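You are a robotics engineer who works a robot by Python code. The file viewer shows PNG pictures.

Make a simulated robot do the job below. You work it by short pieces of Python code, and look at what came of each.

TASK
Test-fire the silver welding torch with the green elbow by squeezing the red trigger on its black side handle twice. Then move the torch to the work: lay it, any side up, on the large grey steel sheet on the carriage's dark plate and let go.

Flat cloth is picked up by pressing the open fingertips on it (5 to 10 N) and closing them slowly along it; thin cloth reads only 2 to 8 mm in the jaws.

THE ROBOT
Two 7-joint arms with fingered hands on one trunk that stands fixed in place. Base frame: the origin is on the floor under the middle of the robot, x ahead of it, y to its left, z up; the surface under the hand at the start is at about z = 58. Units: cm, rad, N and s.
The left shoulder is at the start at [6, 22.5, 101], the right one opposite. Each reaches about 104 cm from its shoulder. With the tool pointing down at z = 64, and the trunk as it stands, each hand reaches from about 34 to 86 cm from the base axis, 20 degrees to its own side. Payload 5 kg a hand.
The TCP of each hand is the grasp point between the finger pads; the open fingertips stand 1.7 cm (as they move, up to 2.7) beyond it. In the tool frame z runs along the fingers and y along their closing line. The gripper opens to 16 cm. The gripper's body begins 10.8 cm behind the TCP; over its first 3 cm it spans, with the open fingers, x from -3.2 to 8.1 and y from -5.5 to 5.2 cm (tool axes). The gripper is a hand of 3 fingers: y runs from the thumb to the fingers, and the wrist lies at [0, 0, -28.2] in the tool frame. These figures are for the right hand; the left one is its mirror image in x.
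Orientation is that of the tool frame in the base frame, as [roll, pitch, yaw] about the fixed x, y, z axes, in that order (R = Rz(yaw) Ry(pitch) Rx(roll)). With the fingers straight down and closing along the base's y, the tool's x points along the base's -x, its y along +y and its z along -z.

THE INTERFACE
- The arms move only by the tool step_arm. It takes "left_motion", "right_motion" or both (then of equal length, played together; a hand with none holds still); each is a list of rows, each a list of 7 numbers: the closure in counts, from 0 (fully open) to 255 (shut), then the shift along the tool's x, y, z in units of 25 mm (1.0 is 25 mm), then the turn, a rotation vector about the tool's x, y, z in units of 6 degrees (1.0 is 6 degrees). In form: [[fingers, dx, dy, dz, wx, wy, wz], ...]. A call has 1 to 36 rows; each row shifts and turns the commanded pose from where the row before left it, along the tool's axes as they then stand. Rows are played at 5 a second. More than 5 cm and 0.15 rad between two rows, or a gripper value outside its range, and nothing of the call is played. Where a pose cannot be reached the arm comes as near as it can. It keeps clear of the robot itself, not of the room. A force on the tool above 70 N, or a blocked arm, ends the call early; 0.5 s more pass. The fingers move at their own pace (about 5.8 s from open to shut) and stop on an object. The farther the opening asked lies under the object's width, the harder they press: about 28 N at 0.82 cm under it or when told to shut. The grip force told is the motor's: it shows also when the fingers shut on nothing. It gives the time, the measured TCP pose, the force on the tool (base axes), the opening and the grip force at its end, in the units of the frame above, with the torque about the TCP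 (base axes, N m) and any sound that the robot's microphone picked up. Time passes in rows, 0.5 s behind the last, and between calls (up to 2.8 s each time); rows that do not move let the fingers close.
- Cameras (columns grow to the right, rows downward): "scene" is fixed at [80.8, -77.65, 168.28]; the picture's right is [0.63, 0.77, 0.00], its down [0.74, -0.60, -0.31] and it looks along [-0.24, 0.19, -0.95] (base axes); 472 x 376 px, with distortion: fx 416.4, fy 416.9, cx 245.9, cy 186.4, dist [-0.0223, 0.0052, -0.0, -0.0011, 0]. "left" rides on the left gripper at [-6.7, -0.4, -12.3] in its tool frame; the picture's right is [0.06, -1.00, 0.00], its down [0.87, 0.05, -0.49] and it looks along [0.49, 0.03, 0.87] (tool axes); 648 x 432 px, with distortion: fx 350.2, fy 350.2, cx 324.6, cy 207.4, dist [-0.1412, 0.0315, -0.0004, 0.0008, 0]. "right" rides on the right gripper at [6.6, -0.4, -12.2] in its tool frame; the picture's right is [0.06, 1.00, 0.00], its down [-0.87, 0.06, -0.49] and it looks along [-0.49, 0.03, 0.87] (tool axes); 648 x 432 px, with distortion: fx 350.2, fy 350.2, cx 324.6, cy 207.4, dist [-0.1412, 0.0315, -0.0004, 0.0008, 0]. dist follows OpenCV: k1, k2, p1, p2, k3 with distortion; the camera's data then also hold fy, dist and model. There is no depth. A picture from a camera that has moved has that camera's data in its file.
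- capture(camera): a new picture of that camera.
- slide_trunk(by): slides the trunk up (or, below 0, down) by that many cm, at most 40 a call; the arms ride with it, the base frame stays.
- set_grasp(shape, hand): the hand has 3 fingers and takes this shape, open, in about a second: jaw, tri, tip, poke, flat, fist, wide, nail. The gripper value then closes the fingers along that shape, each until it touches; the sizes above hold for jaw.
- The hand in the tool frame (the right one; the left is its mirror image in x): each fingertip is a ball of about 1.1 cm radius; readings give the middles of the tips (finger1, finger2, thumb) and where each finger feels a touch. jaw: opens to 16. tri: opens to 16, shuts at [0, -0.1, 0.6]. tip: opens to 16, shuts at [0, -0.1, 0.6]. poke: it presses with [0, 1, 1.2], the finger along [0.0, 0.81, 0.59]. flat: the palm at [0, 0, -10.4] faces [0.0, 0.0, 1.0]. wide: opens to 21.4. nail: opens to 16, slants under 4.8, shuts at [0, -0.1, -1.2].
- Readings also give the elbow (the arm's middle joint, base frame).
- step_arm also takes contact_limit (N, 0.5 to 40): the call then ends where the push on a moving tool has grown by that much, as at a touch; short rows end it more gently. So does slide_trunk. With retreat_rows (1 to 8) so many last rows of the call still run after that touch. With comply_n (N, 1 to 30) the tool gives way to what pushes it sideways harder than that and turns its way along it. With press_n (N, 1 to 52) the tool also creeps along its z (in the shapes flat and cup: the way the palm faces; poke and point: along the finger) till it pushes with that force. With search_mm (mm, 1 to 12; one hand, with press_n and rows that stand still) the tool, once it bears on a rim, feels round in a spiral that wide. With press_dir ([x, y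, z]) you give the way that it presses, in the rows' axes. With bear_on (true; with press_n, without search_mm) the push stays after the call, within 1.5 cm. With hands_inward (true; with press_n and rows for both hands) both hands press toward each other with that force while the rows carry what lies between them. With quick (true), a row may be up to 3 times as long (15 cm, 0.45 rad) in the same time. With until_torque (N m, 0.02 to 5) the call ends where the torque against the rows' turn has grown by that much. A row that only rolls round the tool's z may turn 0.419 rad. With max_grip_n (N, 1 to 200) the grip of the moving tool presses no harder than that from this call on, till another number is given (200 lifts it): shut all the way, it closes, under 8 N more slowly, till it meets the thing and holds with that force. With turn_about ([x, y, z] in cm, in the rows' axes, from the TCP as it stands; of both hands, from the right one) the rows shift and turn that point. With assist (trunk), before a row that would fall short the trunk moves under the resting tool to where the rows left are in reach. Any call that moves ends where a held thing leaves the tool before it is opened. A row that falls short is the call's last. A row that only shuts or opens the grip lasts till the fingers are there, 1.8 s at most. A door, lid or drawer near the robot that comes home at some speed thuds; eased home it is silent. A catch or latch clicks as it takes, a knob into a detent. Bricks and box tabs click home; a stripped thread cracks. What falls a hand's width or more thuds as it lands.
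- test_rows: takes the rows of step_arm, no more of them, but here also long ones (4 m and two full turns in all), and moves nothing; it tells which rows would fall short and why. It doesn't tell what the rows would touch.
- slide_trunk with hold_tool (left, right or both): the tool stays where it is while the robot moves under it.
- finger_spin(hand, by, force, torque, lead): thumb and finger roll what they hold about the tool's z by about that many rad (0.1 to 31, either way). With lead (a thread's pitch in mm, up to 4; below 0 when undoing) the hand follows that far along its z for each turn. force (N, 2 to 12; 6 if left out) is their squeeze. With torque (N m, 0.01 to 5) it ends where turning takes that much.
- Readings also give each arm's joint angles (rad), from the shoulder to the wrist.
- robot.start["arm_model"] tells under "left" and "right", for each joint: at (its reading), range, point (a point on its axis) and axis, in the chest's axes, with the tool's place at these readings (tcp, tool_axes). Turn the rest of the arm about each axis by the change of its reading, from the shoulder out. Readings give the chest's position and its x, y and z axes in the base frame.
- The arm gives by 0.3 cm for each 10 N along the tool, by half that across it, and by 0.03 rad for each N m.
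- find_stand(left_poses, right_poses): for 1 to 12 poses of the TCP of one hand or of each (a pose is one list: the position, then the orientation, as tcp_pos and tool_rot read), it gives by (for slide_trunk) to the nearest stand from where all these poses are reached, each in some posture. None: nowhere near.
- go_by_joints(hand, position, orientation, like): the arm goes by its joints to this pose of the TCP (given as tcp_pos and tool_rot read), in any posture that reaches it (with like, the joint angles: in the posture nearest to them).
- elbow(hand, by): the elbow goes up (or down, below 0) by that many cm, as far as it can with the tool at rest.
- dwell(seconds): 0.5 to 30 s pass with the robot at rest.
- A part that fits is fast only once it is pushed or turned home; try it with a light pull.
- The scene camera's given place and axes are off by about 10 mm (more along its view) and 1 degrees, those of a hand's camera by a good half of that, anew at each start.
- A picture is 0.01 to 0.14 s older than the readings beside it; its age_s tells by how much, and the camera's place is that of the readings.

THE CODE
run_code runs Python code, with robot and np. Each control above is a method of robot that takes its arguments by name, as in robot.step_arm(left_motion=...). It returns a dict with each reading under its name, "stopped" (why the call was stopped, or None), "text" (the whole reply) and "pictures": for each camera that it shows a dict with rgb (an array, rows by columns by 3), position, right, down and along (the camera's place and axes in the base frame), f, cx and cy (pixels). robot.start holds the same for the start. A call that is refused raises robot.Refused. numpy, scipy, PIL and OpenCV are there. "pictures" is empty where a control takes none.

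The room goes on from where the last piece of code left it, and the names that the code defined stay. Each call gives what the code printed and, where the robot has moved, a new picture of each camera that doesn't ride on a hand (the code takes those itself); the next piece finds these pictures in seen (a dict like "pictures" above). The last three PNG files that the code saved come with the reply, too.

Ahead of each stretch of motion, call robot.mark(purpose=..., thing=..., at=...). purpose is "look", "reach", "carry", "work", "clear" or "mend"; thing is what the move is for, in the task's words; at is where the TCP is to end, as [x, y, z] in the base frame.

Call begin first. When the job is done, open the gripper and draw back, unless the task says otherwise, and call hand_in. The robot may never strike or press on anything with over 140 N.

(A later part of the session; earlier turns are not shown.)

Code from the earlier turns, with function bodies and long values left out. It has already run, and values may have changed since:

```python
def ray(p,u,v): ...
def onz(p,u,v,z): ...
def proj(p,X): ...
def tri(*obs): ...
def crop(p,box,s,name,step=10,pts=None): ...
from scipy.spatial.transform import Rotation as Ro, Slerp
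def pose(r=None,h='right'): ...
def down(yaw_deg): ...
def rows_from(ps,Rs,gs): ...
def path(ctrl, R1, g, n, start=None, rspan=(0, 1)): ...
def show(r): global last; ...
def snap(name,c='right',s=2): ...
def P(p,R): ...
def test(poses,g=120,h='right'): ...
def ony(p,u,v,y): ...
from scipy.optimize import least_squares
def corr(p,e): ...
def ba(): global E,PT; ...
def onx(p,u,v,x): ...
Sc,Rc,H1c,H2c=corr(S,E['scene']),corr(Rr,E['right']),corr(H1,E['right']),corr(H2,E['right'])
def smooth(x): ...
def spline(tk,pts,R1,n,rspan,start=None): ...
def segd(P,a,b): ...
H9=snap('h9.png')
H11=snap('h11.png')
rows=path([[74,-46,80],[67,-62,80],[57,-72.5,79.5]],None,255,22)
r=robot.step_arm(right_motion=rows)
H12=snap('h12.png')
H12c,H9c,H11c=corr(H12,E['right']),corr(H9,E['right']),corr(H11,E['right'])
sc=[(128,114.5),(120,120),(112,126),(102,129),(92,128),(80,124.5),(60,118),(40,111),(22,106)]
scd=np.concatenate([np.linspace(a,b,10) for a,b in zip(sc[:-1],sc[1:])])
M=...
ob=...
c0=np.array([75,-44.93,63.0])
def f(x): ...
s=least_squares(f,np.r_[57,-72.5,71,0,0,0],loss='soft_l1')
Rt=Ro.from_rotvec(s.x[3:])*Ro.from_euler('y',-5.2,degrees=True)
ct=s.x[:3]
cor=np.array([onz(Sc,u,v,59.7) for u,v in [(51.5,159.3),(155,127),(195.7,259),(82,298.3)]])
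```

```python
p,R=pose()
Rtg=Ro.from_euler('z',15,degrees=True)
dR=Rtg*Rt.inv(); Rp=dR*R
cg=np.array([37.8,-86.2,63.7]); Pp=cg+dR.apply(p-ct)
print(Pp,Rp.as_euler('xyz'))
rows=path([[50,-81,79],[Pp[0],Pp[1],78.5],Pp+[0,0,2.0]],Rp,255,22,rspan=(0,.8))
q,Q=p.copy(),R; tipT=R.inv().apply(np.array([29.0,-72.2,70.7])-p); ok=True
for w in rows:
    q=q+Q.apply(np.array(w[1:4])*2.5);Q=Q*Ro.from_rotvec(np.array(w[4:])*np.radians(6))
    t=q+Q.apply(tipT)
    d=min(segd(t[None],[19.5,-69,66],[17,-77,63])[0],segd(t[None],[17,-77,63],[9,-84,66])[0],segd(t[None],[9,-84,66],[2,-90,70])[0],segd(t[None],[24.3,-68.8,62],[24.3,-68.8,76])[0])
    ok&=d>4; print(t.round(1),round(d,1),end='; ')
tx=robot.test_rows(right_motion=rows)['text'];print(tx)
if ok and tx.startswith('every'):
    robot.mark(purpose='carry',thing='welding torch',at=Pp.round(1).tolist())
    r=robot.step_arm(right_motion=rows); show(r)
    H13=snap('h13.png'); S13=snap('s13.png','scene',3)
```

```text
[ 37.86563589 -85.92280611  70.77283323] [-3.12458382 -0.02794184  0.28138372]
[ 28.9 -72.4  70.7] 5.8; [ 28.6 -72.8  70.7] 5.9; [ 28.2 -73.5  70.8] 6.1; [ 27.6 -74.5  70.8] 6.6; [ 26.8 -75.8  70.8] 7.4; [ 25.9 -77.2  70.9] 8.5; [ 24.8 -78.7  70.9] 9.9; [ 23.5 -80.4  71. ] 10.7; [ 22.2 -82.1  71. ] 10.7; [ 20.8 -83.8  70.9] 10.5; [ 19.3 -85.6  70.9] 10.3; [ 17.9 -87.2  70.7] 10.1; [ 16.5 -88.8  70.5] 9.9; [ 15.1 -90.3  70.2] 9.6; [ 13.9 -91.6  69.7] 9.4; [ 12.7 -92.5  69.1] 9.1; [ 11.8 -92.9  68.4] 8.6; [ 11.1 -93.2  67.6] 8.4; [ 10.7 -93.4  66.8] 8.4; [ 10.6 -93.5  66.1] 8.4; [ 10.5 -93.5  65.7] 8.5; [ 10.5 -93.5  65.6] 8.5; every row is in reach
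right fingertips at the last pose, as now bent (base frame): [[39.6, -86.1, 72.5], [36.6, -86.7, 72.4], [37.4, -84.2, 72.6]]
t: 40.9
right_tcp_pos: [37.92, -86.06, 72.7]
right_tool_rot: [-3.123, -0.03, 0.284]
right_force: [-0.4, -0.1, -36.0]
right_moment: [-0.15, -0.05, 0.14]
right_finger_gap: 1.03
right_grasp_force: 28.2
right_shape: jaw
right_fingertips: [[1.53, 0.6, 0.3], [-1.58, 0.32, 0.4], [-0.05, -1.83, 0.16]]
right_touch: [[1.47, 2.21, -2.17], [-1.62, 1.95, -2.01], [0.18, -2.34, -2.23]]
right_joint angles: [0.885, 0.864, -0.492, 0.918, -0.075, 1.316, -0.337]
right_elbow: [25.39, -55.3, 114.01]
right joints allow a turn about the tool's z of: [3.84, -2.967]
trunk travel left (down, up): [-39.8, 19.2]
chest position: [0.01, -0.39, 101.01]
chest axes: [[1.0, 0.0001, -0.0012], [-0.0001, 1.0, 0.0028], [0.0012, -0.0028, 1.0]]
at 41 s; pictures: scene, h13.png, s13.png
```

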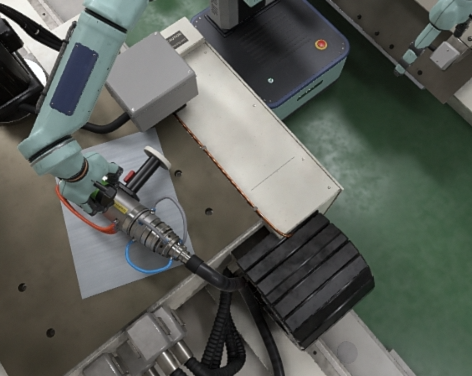

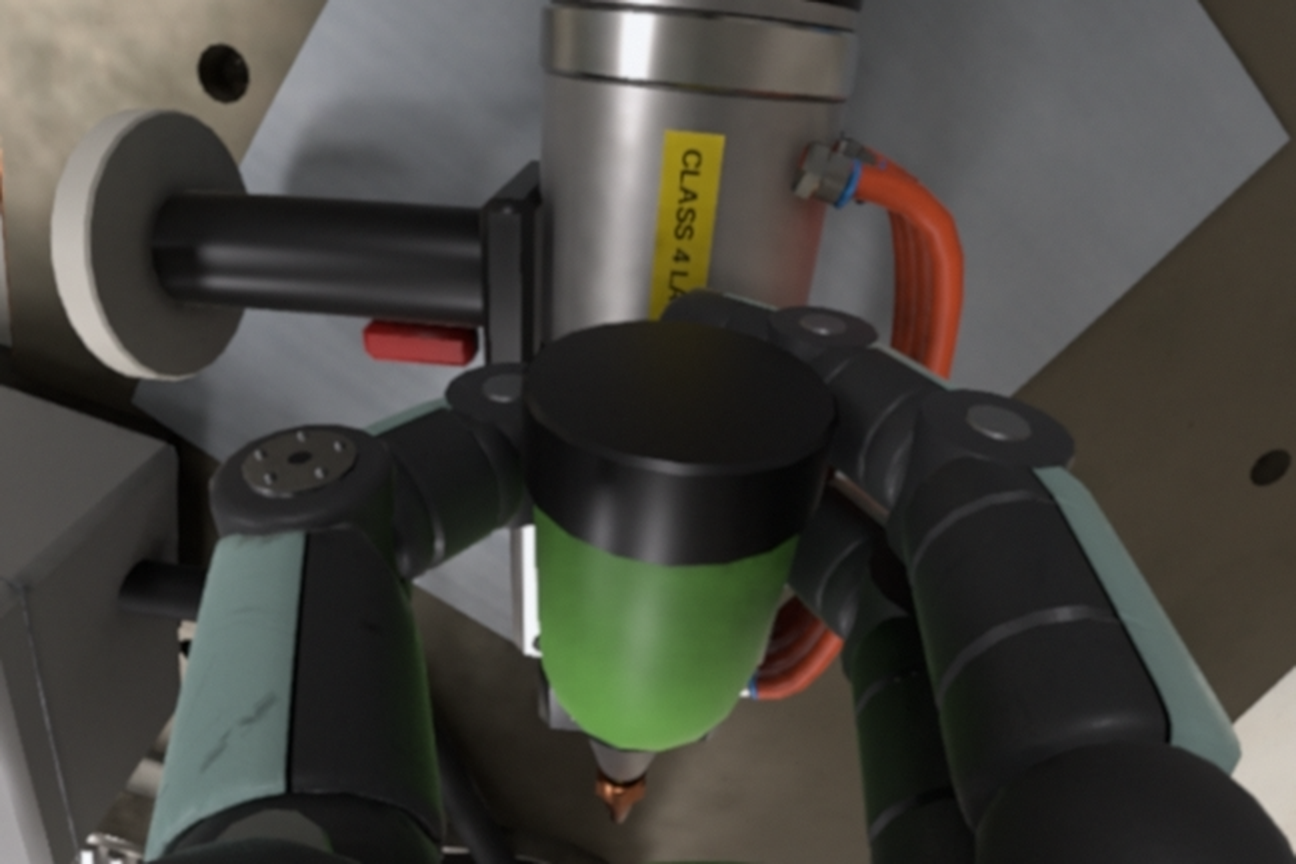

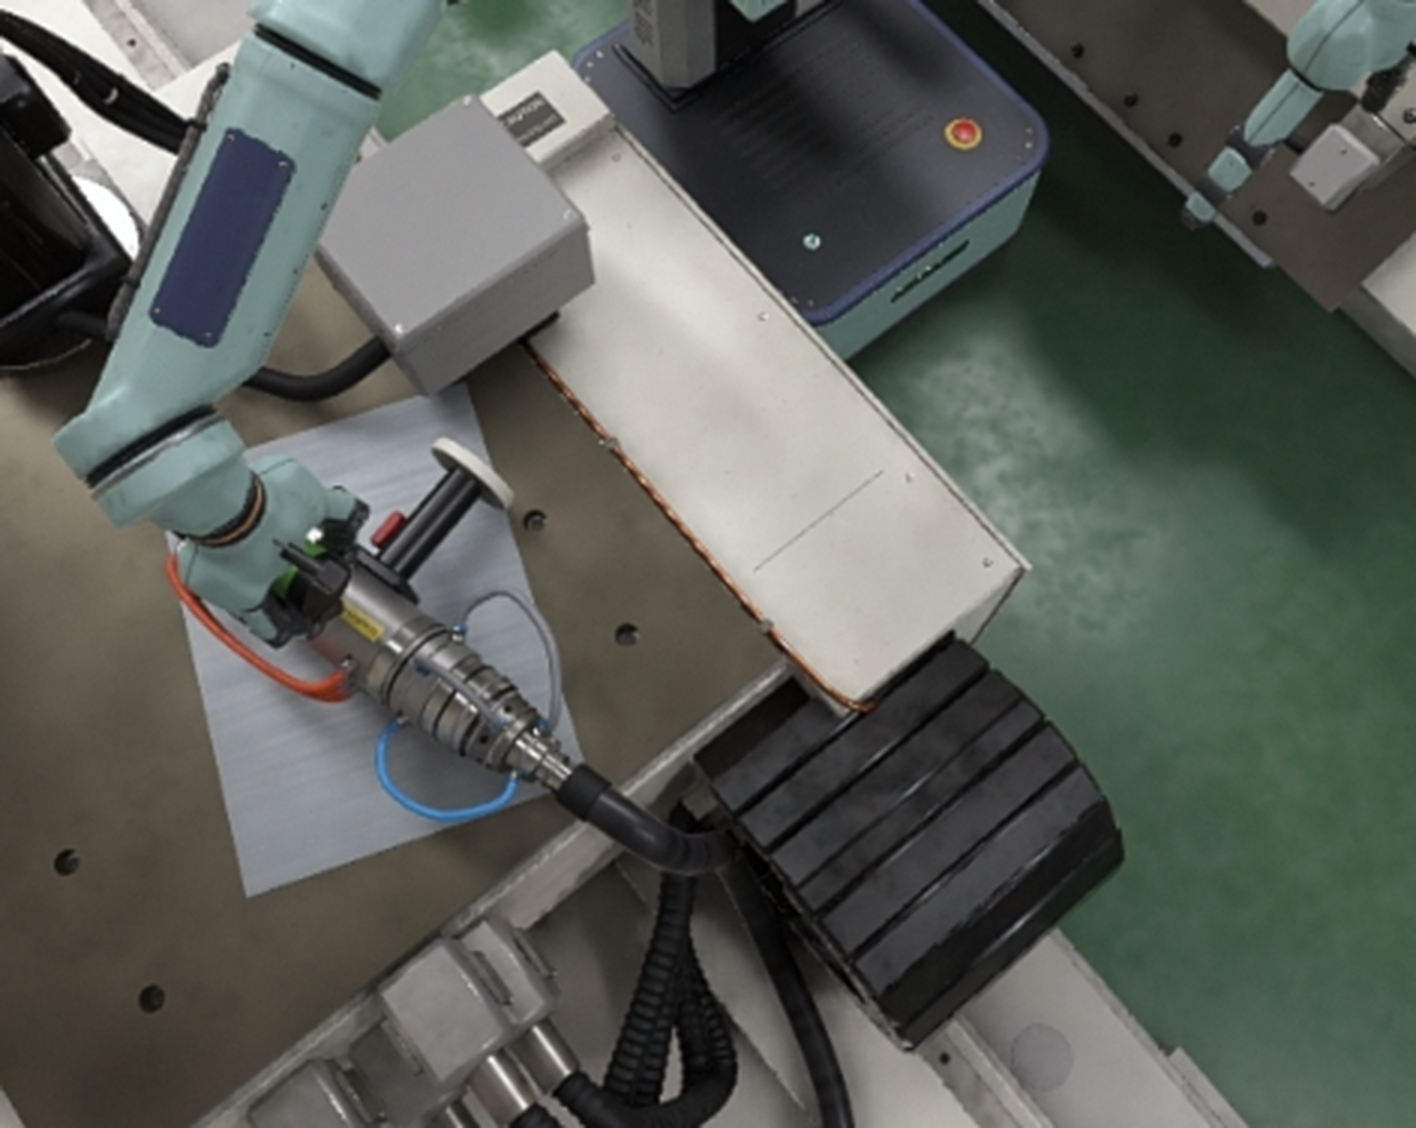

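```python
p,R=pose()
d=R.inv().apply([0,0,-0.25])/2.5
r=robot.step_arm(right_motion=[[255,*map(float,d),0,0,0]]*15,contact_limit=28); show(r)
H14=snap('h14.png')
```

```text
t: 44.3
right_tcp_pos: [37.92, -85.84, 71.01]
right_tool_rot: [-3.121, -0.027, 0.282]
right_force: [0.6, 2.5, -25.6]
right_moment: [-0.16, 0.02, 0.04]
right_finger_gap: 1.08
right_grasp_force: 27.7
right_shape: jaw
right_fingertips: [[1.52, 0.48, 0.31], [-1.44, 0.13, 0.26], [-0.02, -1.76, 0.27]]
right_touch: [[1.54, 2.2, -2.16], [-1.62, 1.98, -2.1], [0.05, -2.22, -2.24]]
right_joint angles: [0.881, 0.902, -0.52, 0.908, -0.031, 1.293, -0.342]
right_elbow: [25.82, -55.41, 112.87]
right joints allow a turn about the tool's z of: [3.84, -2.967]
trunk travel left (down, up): [-39.9, 19.1]
chest position: [0.03, -0.29, 101.12]
chest axes: [[1.0, -0.0002, -0.001], [0.0002, 1.0, 0.0021], [0.001, -0.0021, 1.0]]
stopped in row 15 (right hand): the force on the tool changed by as much as was asked; the commanded pose now lies on the row's line, as far along as the tool got
at 44 s; pictures: scene, h14.png
```

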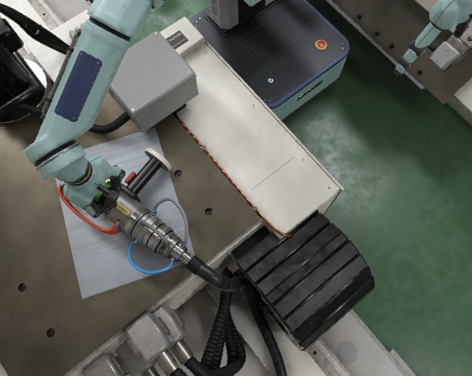

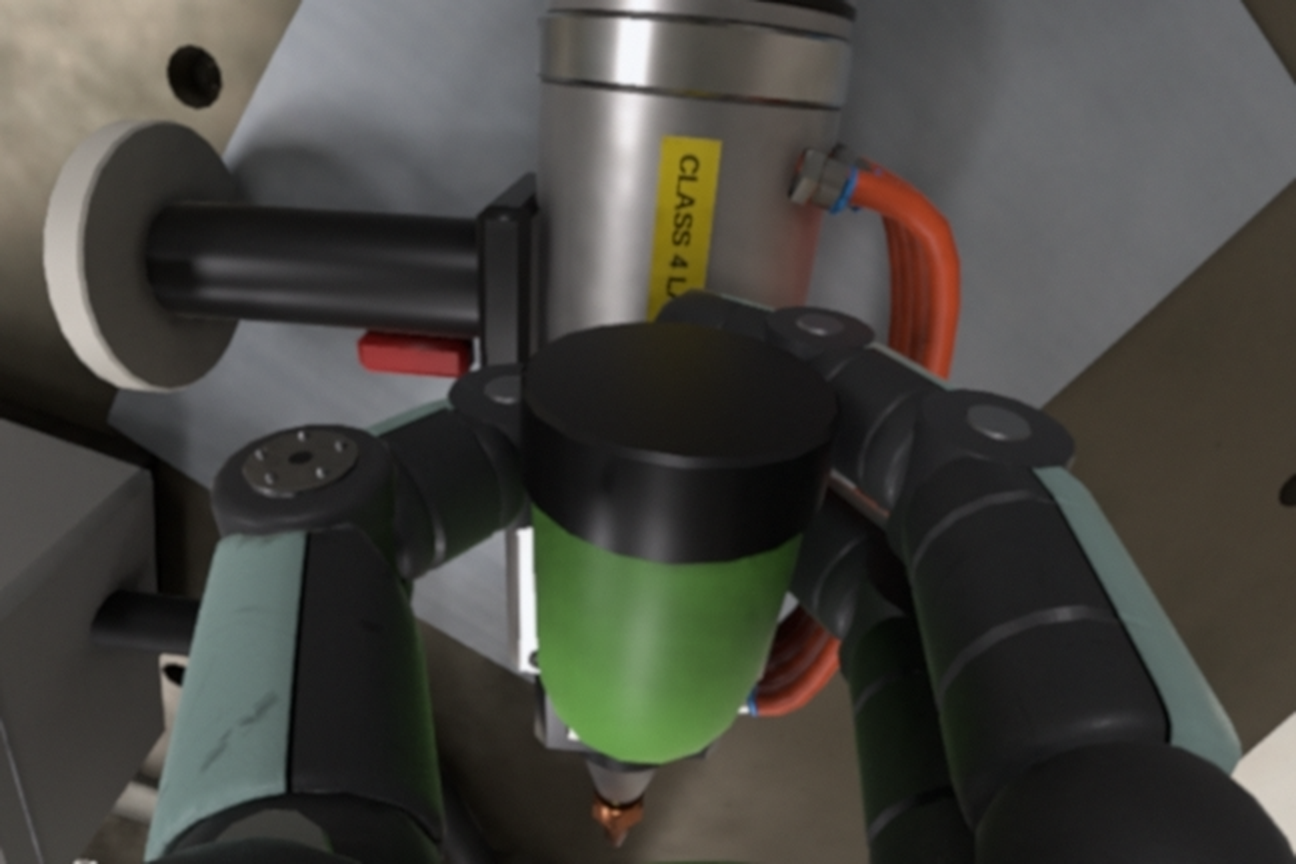

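```python
r=robot.step_arm(right_motion=[[255,*map(float,d),0,0,0]]*3); show(r)
if r['right_force'][2]>-14:
    robot.mark(purpose='clear',thing='welding torch',at=[37.9,-85.8,88])
    r=robot.step_arm(right_motion=[[105,0,0,0,0,0,0]]*6); show(r)
H15=snap('h15.png')
```

```text
t: 45.1
right_tcp_pos: [37.92, -85.86, 70.98]
right_tool_rot: [-3.124, -0.029, 0.283]
right_force: [3.1, 0.9, -16.6]
right_moment: [-0.02, 0.05, 0.03]
right_finger_gap: 1.06
right_grasp_force: 27.7
right_shape: jaw
right_fingertips: [[1.52, 0.48, 0.31], [-1.44, 0.13, 0.26], [0.01, -1.63, 0.26]]
right_touch: [[1.49, 2.19, -2.24], [-1.55, 1.99, -2.31], [0.11, -2.18, -2.28]]
right_joint angles: [0.883, 0.904, -0.518, 0.909, -0.028, 1.288, -0.342]
right_elbow: [25.89, -55.59, 112.5]
right joints allow a turn about the tool's z of: [3.84, -2.967]
trunk travel left (down, up): [-39.9, 19.1]
chest position: [0.1, -0.09, 101.16]
chest axes: [[1.0, 0.0002, -0.0007], [-0.0002, 1.0, 0.0014], [0.0007, -0.0014, 1.0]]
at 45 s; pictures: scene, h15.png
```

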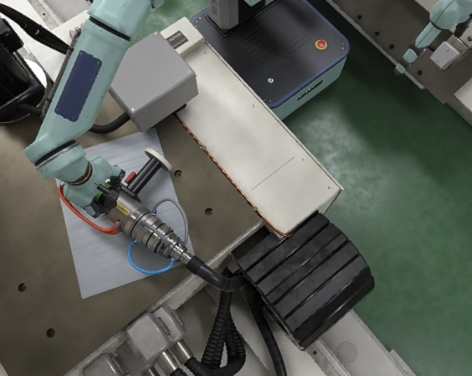

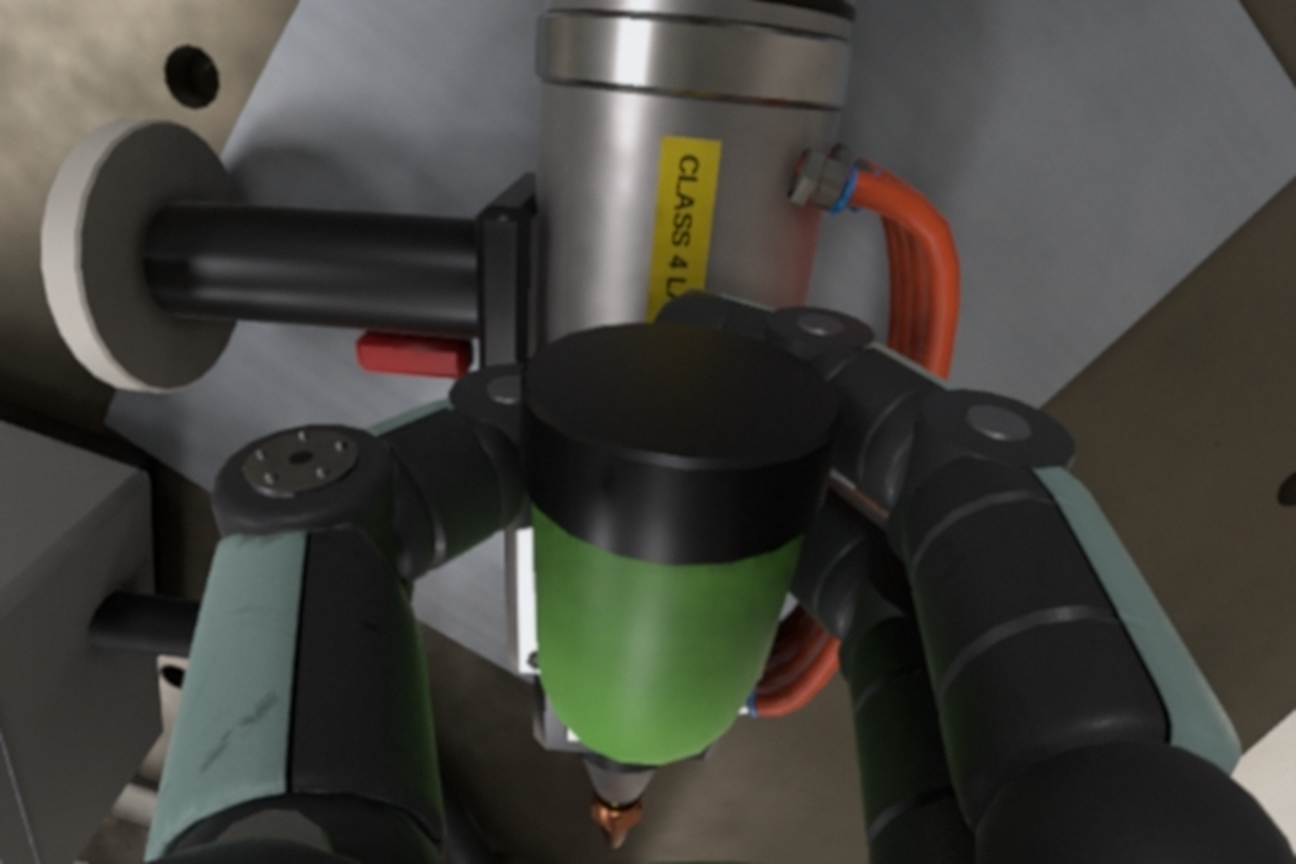

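```python
robot.mark(purpose='clear',thing='welding torch',at=[37.9,-85.9,71])
r=robot.step_arm(right_motion=[[255,*map(float,d),0,0,0]]*2+[[105,*map(float,d),0,0,0]]*2+[[105,0,0,0,0,0,0]]*12); show(r)
H16=snap('h16.png')
```

```text
t: 49.1
right_tcp_pos: [37.8, -85.94, 68.93]
right_tool_rot: [-3.127, -0.028, 0.283]
right_force: [0.1, 0.4, 0.6]
right_mean force: [0.07, 0.29, 0.92]
right_moment: [0.02, -0.01, 0.02]
right_finger_gap: 9.45
right_grasp_force: 0.0
right_shape: jaw
right_fingertips: [[1.47, 5.63, 0.69], [-1.53, 5.76, 0.55], [0.01, -5.93, 0.5]]
right_joint angles: [0.894, 0.932, -0.51, 0.906, -0.012, 1.253, -0.333]
right_elbow: [26.23, -56.21, 111.49]
right joints allow a turn about the tool's z of: [3.84, -2.967]
trunk travel left (down, up): [-39.9, 19.1]
chest position: [-0.09, -0.01, 101.15]
chest axes: [[1.0, 0.0, -0.0002], [0.0, 1.0, 0.0004], [0.0002, -0.0004, 1.0]]
at 49 s; pictures: scene, h16.png
```

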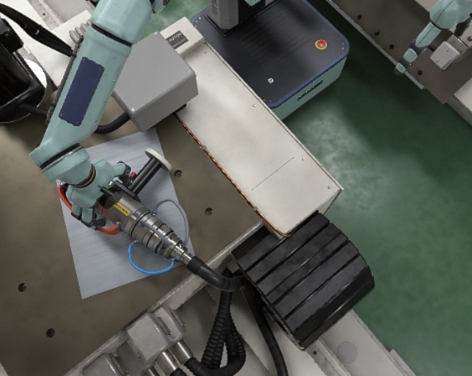

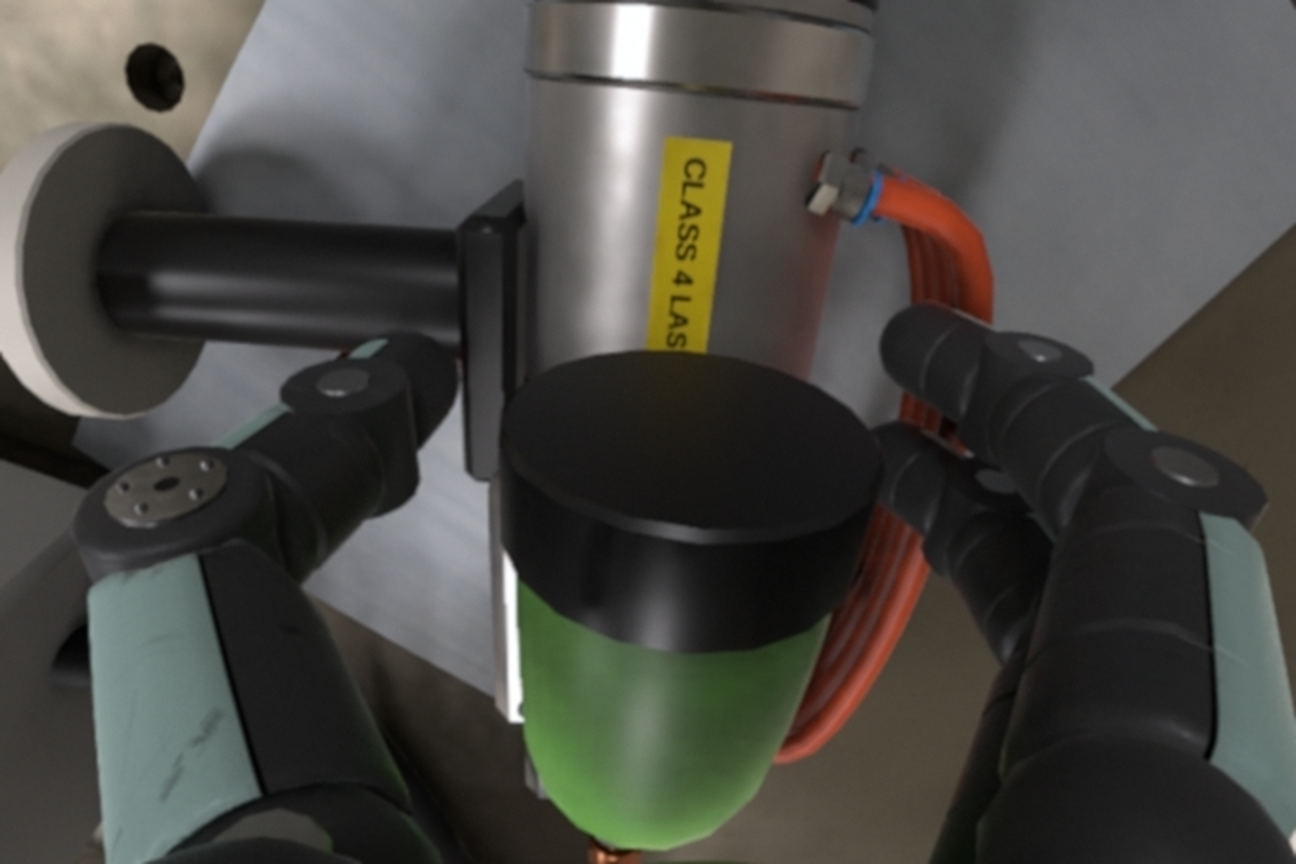

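```python
robot.mark(purpose='clear',thing='welding torch',at=[42,-68,90])
rows=path([[37.6,-85.9,84],[37.6,-85.9,90],[42,-68,90]],None,[105]*5+[0]*11,16)
tx=robot.test_rows(right_motion=rows)['text'];print(tx)
if tx.startswith('every'):
    r=robot.step_arm(right_motion=rows); show(r)
    H17=snap('h17.png'); S17=snap('s17.png','scene',3)
```

```text
every row is in reach
right fingertips at the last pose, as now bent (base frame): [[45.1, -73.0, 89.2], [42.2, -73.8, 89.3], [40.4, -62.3, 89.5]]
t: 52.6
right_tcp_pos: [41.93, -67.85, 90.01]
right_tool_rot: [-3.128, -0.028, 0.282]
right_force: [-0.2, -0.7, 0.2]
right_moment: [0.02, 0.0, -0.02]
right_finger_gap: 15.9
right_grasp_force: 0.0
right_shape: jaw
right_fingertips: [[1.51, 9.07, 0.66], [-1.43, 9.15, 0.64], [-0.11, -9.22, 0.52]]
right_joint angles: [0.349, 0.368, -0.632, 1.508, -0.3, 1.234, 0.01]
right_elbow: [21.57, -42.43, 132.62]
right joints allow a turn about the tool's z of: [4.712, -3.142]
trunk travel left (down, up): [-39.9, 19.1]
chest position: [-0.11, 0.01, 101.15]
chest axes: [[1.0, 0.0, 0.0], [0.0, 1.0, 0.0002], [0.0, -0.0002, 1.0]]
at 53 s; pictures: scene, h17.png, s17.png
```

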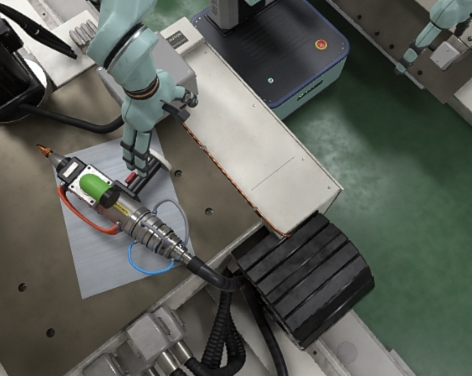

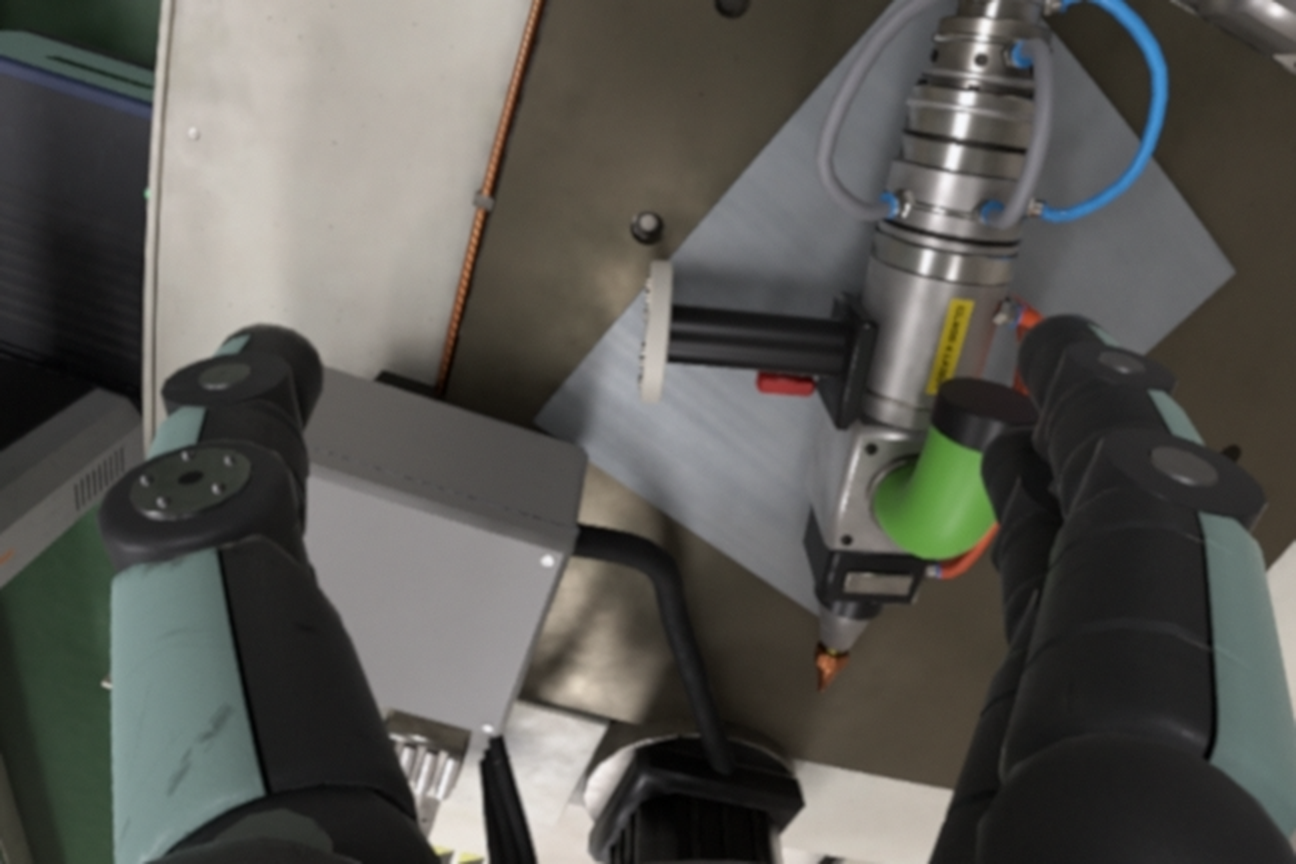

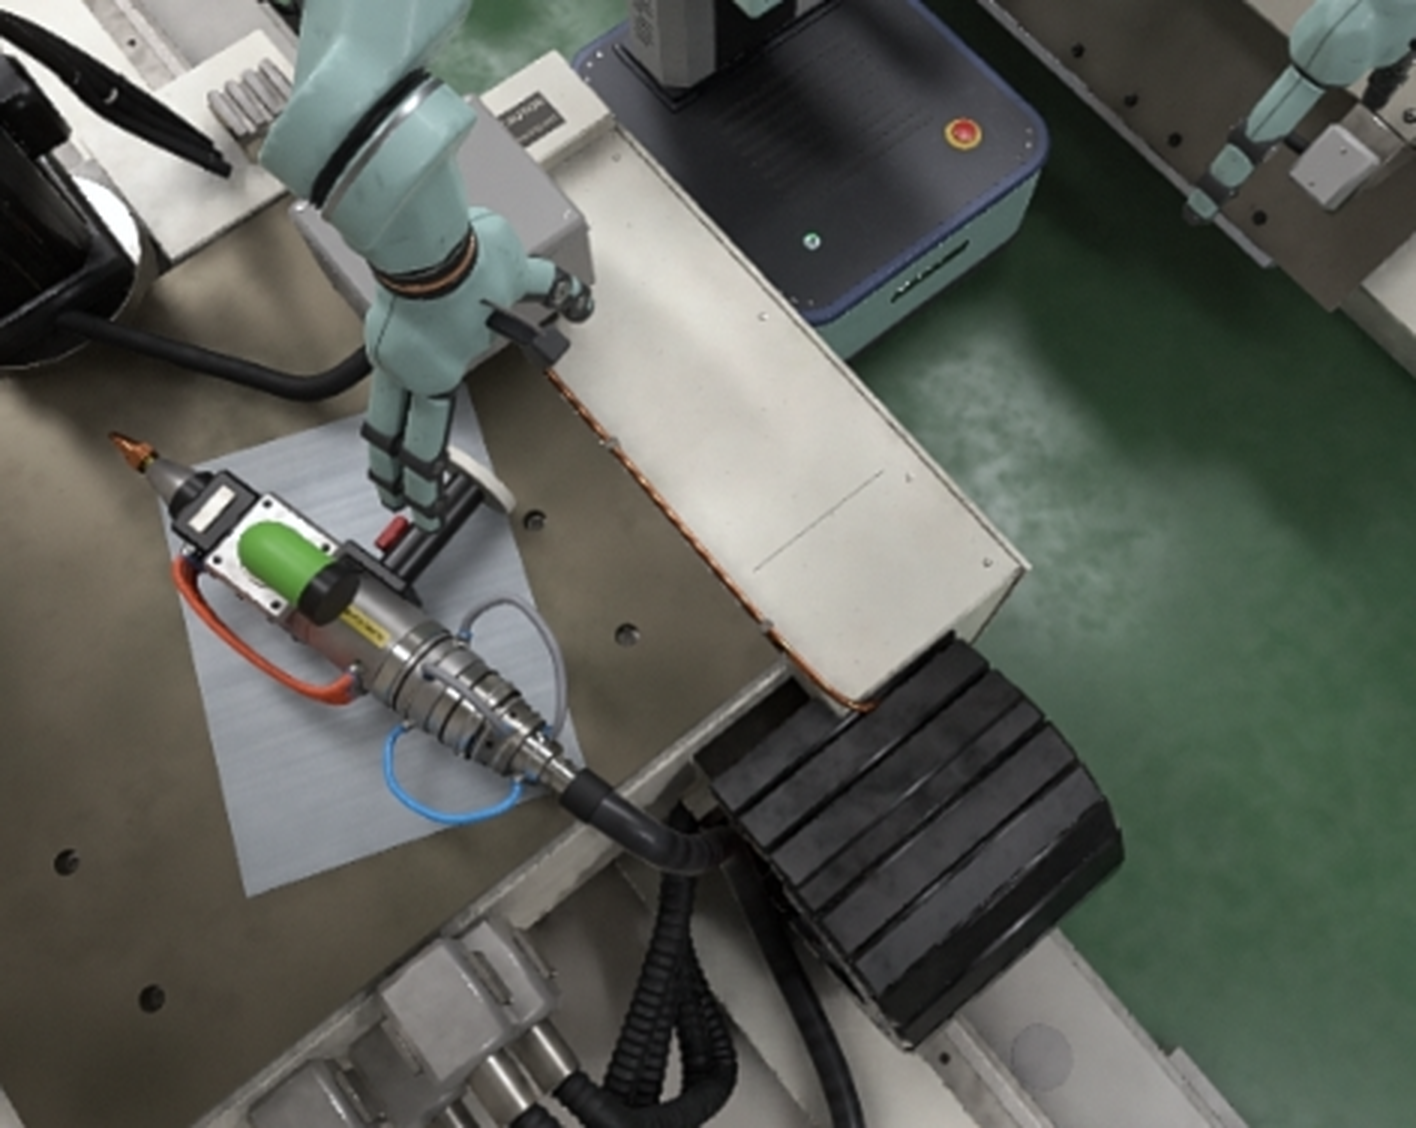

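Request:
hand_in()

```text
Handed in.
```

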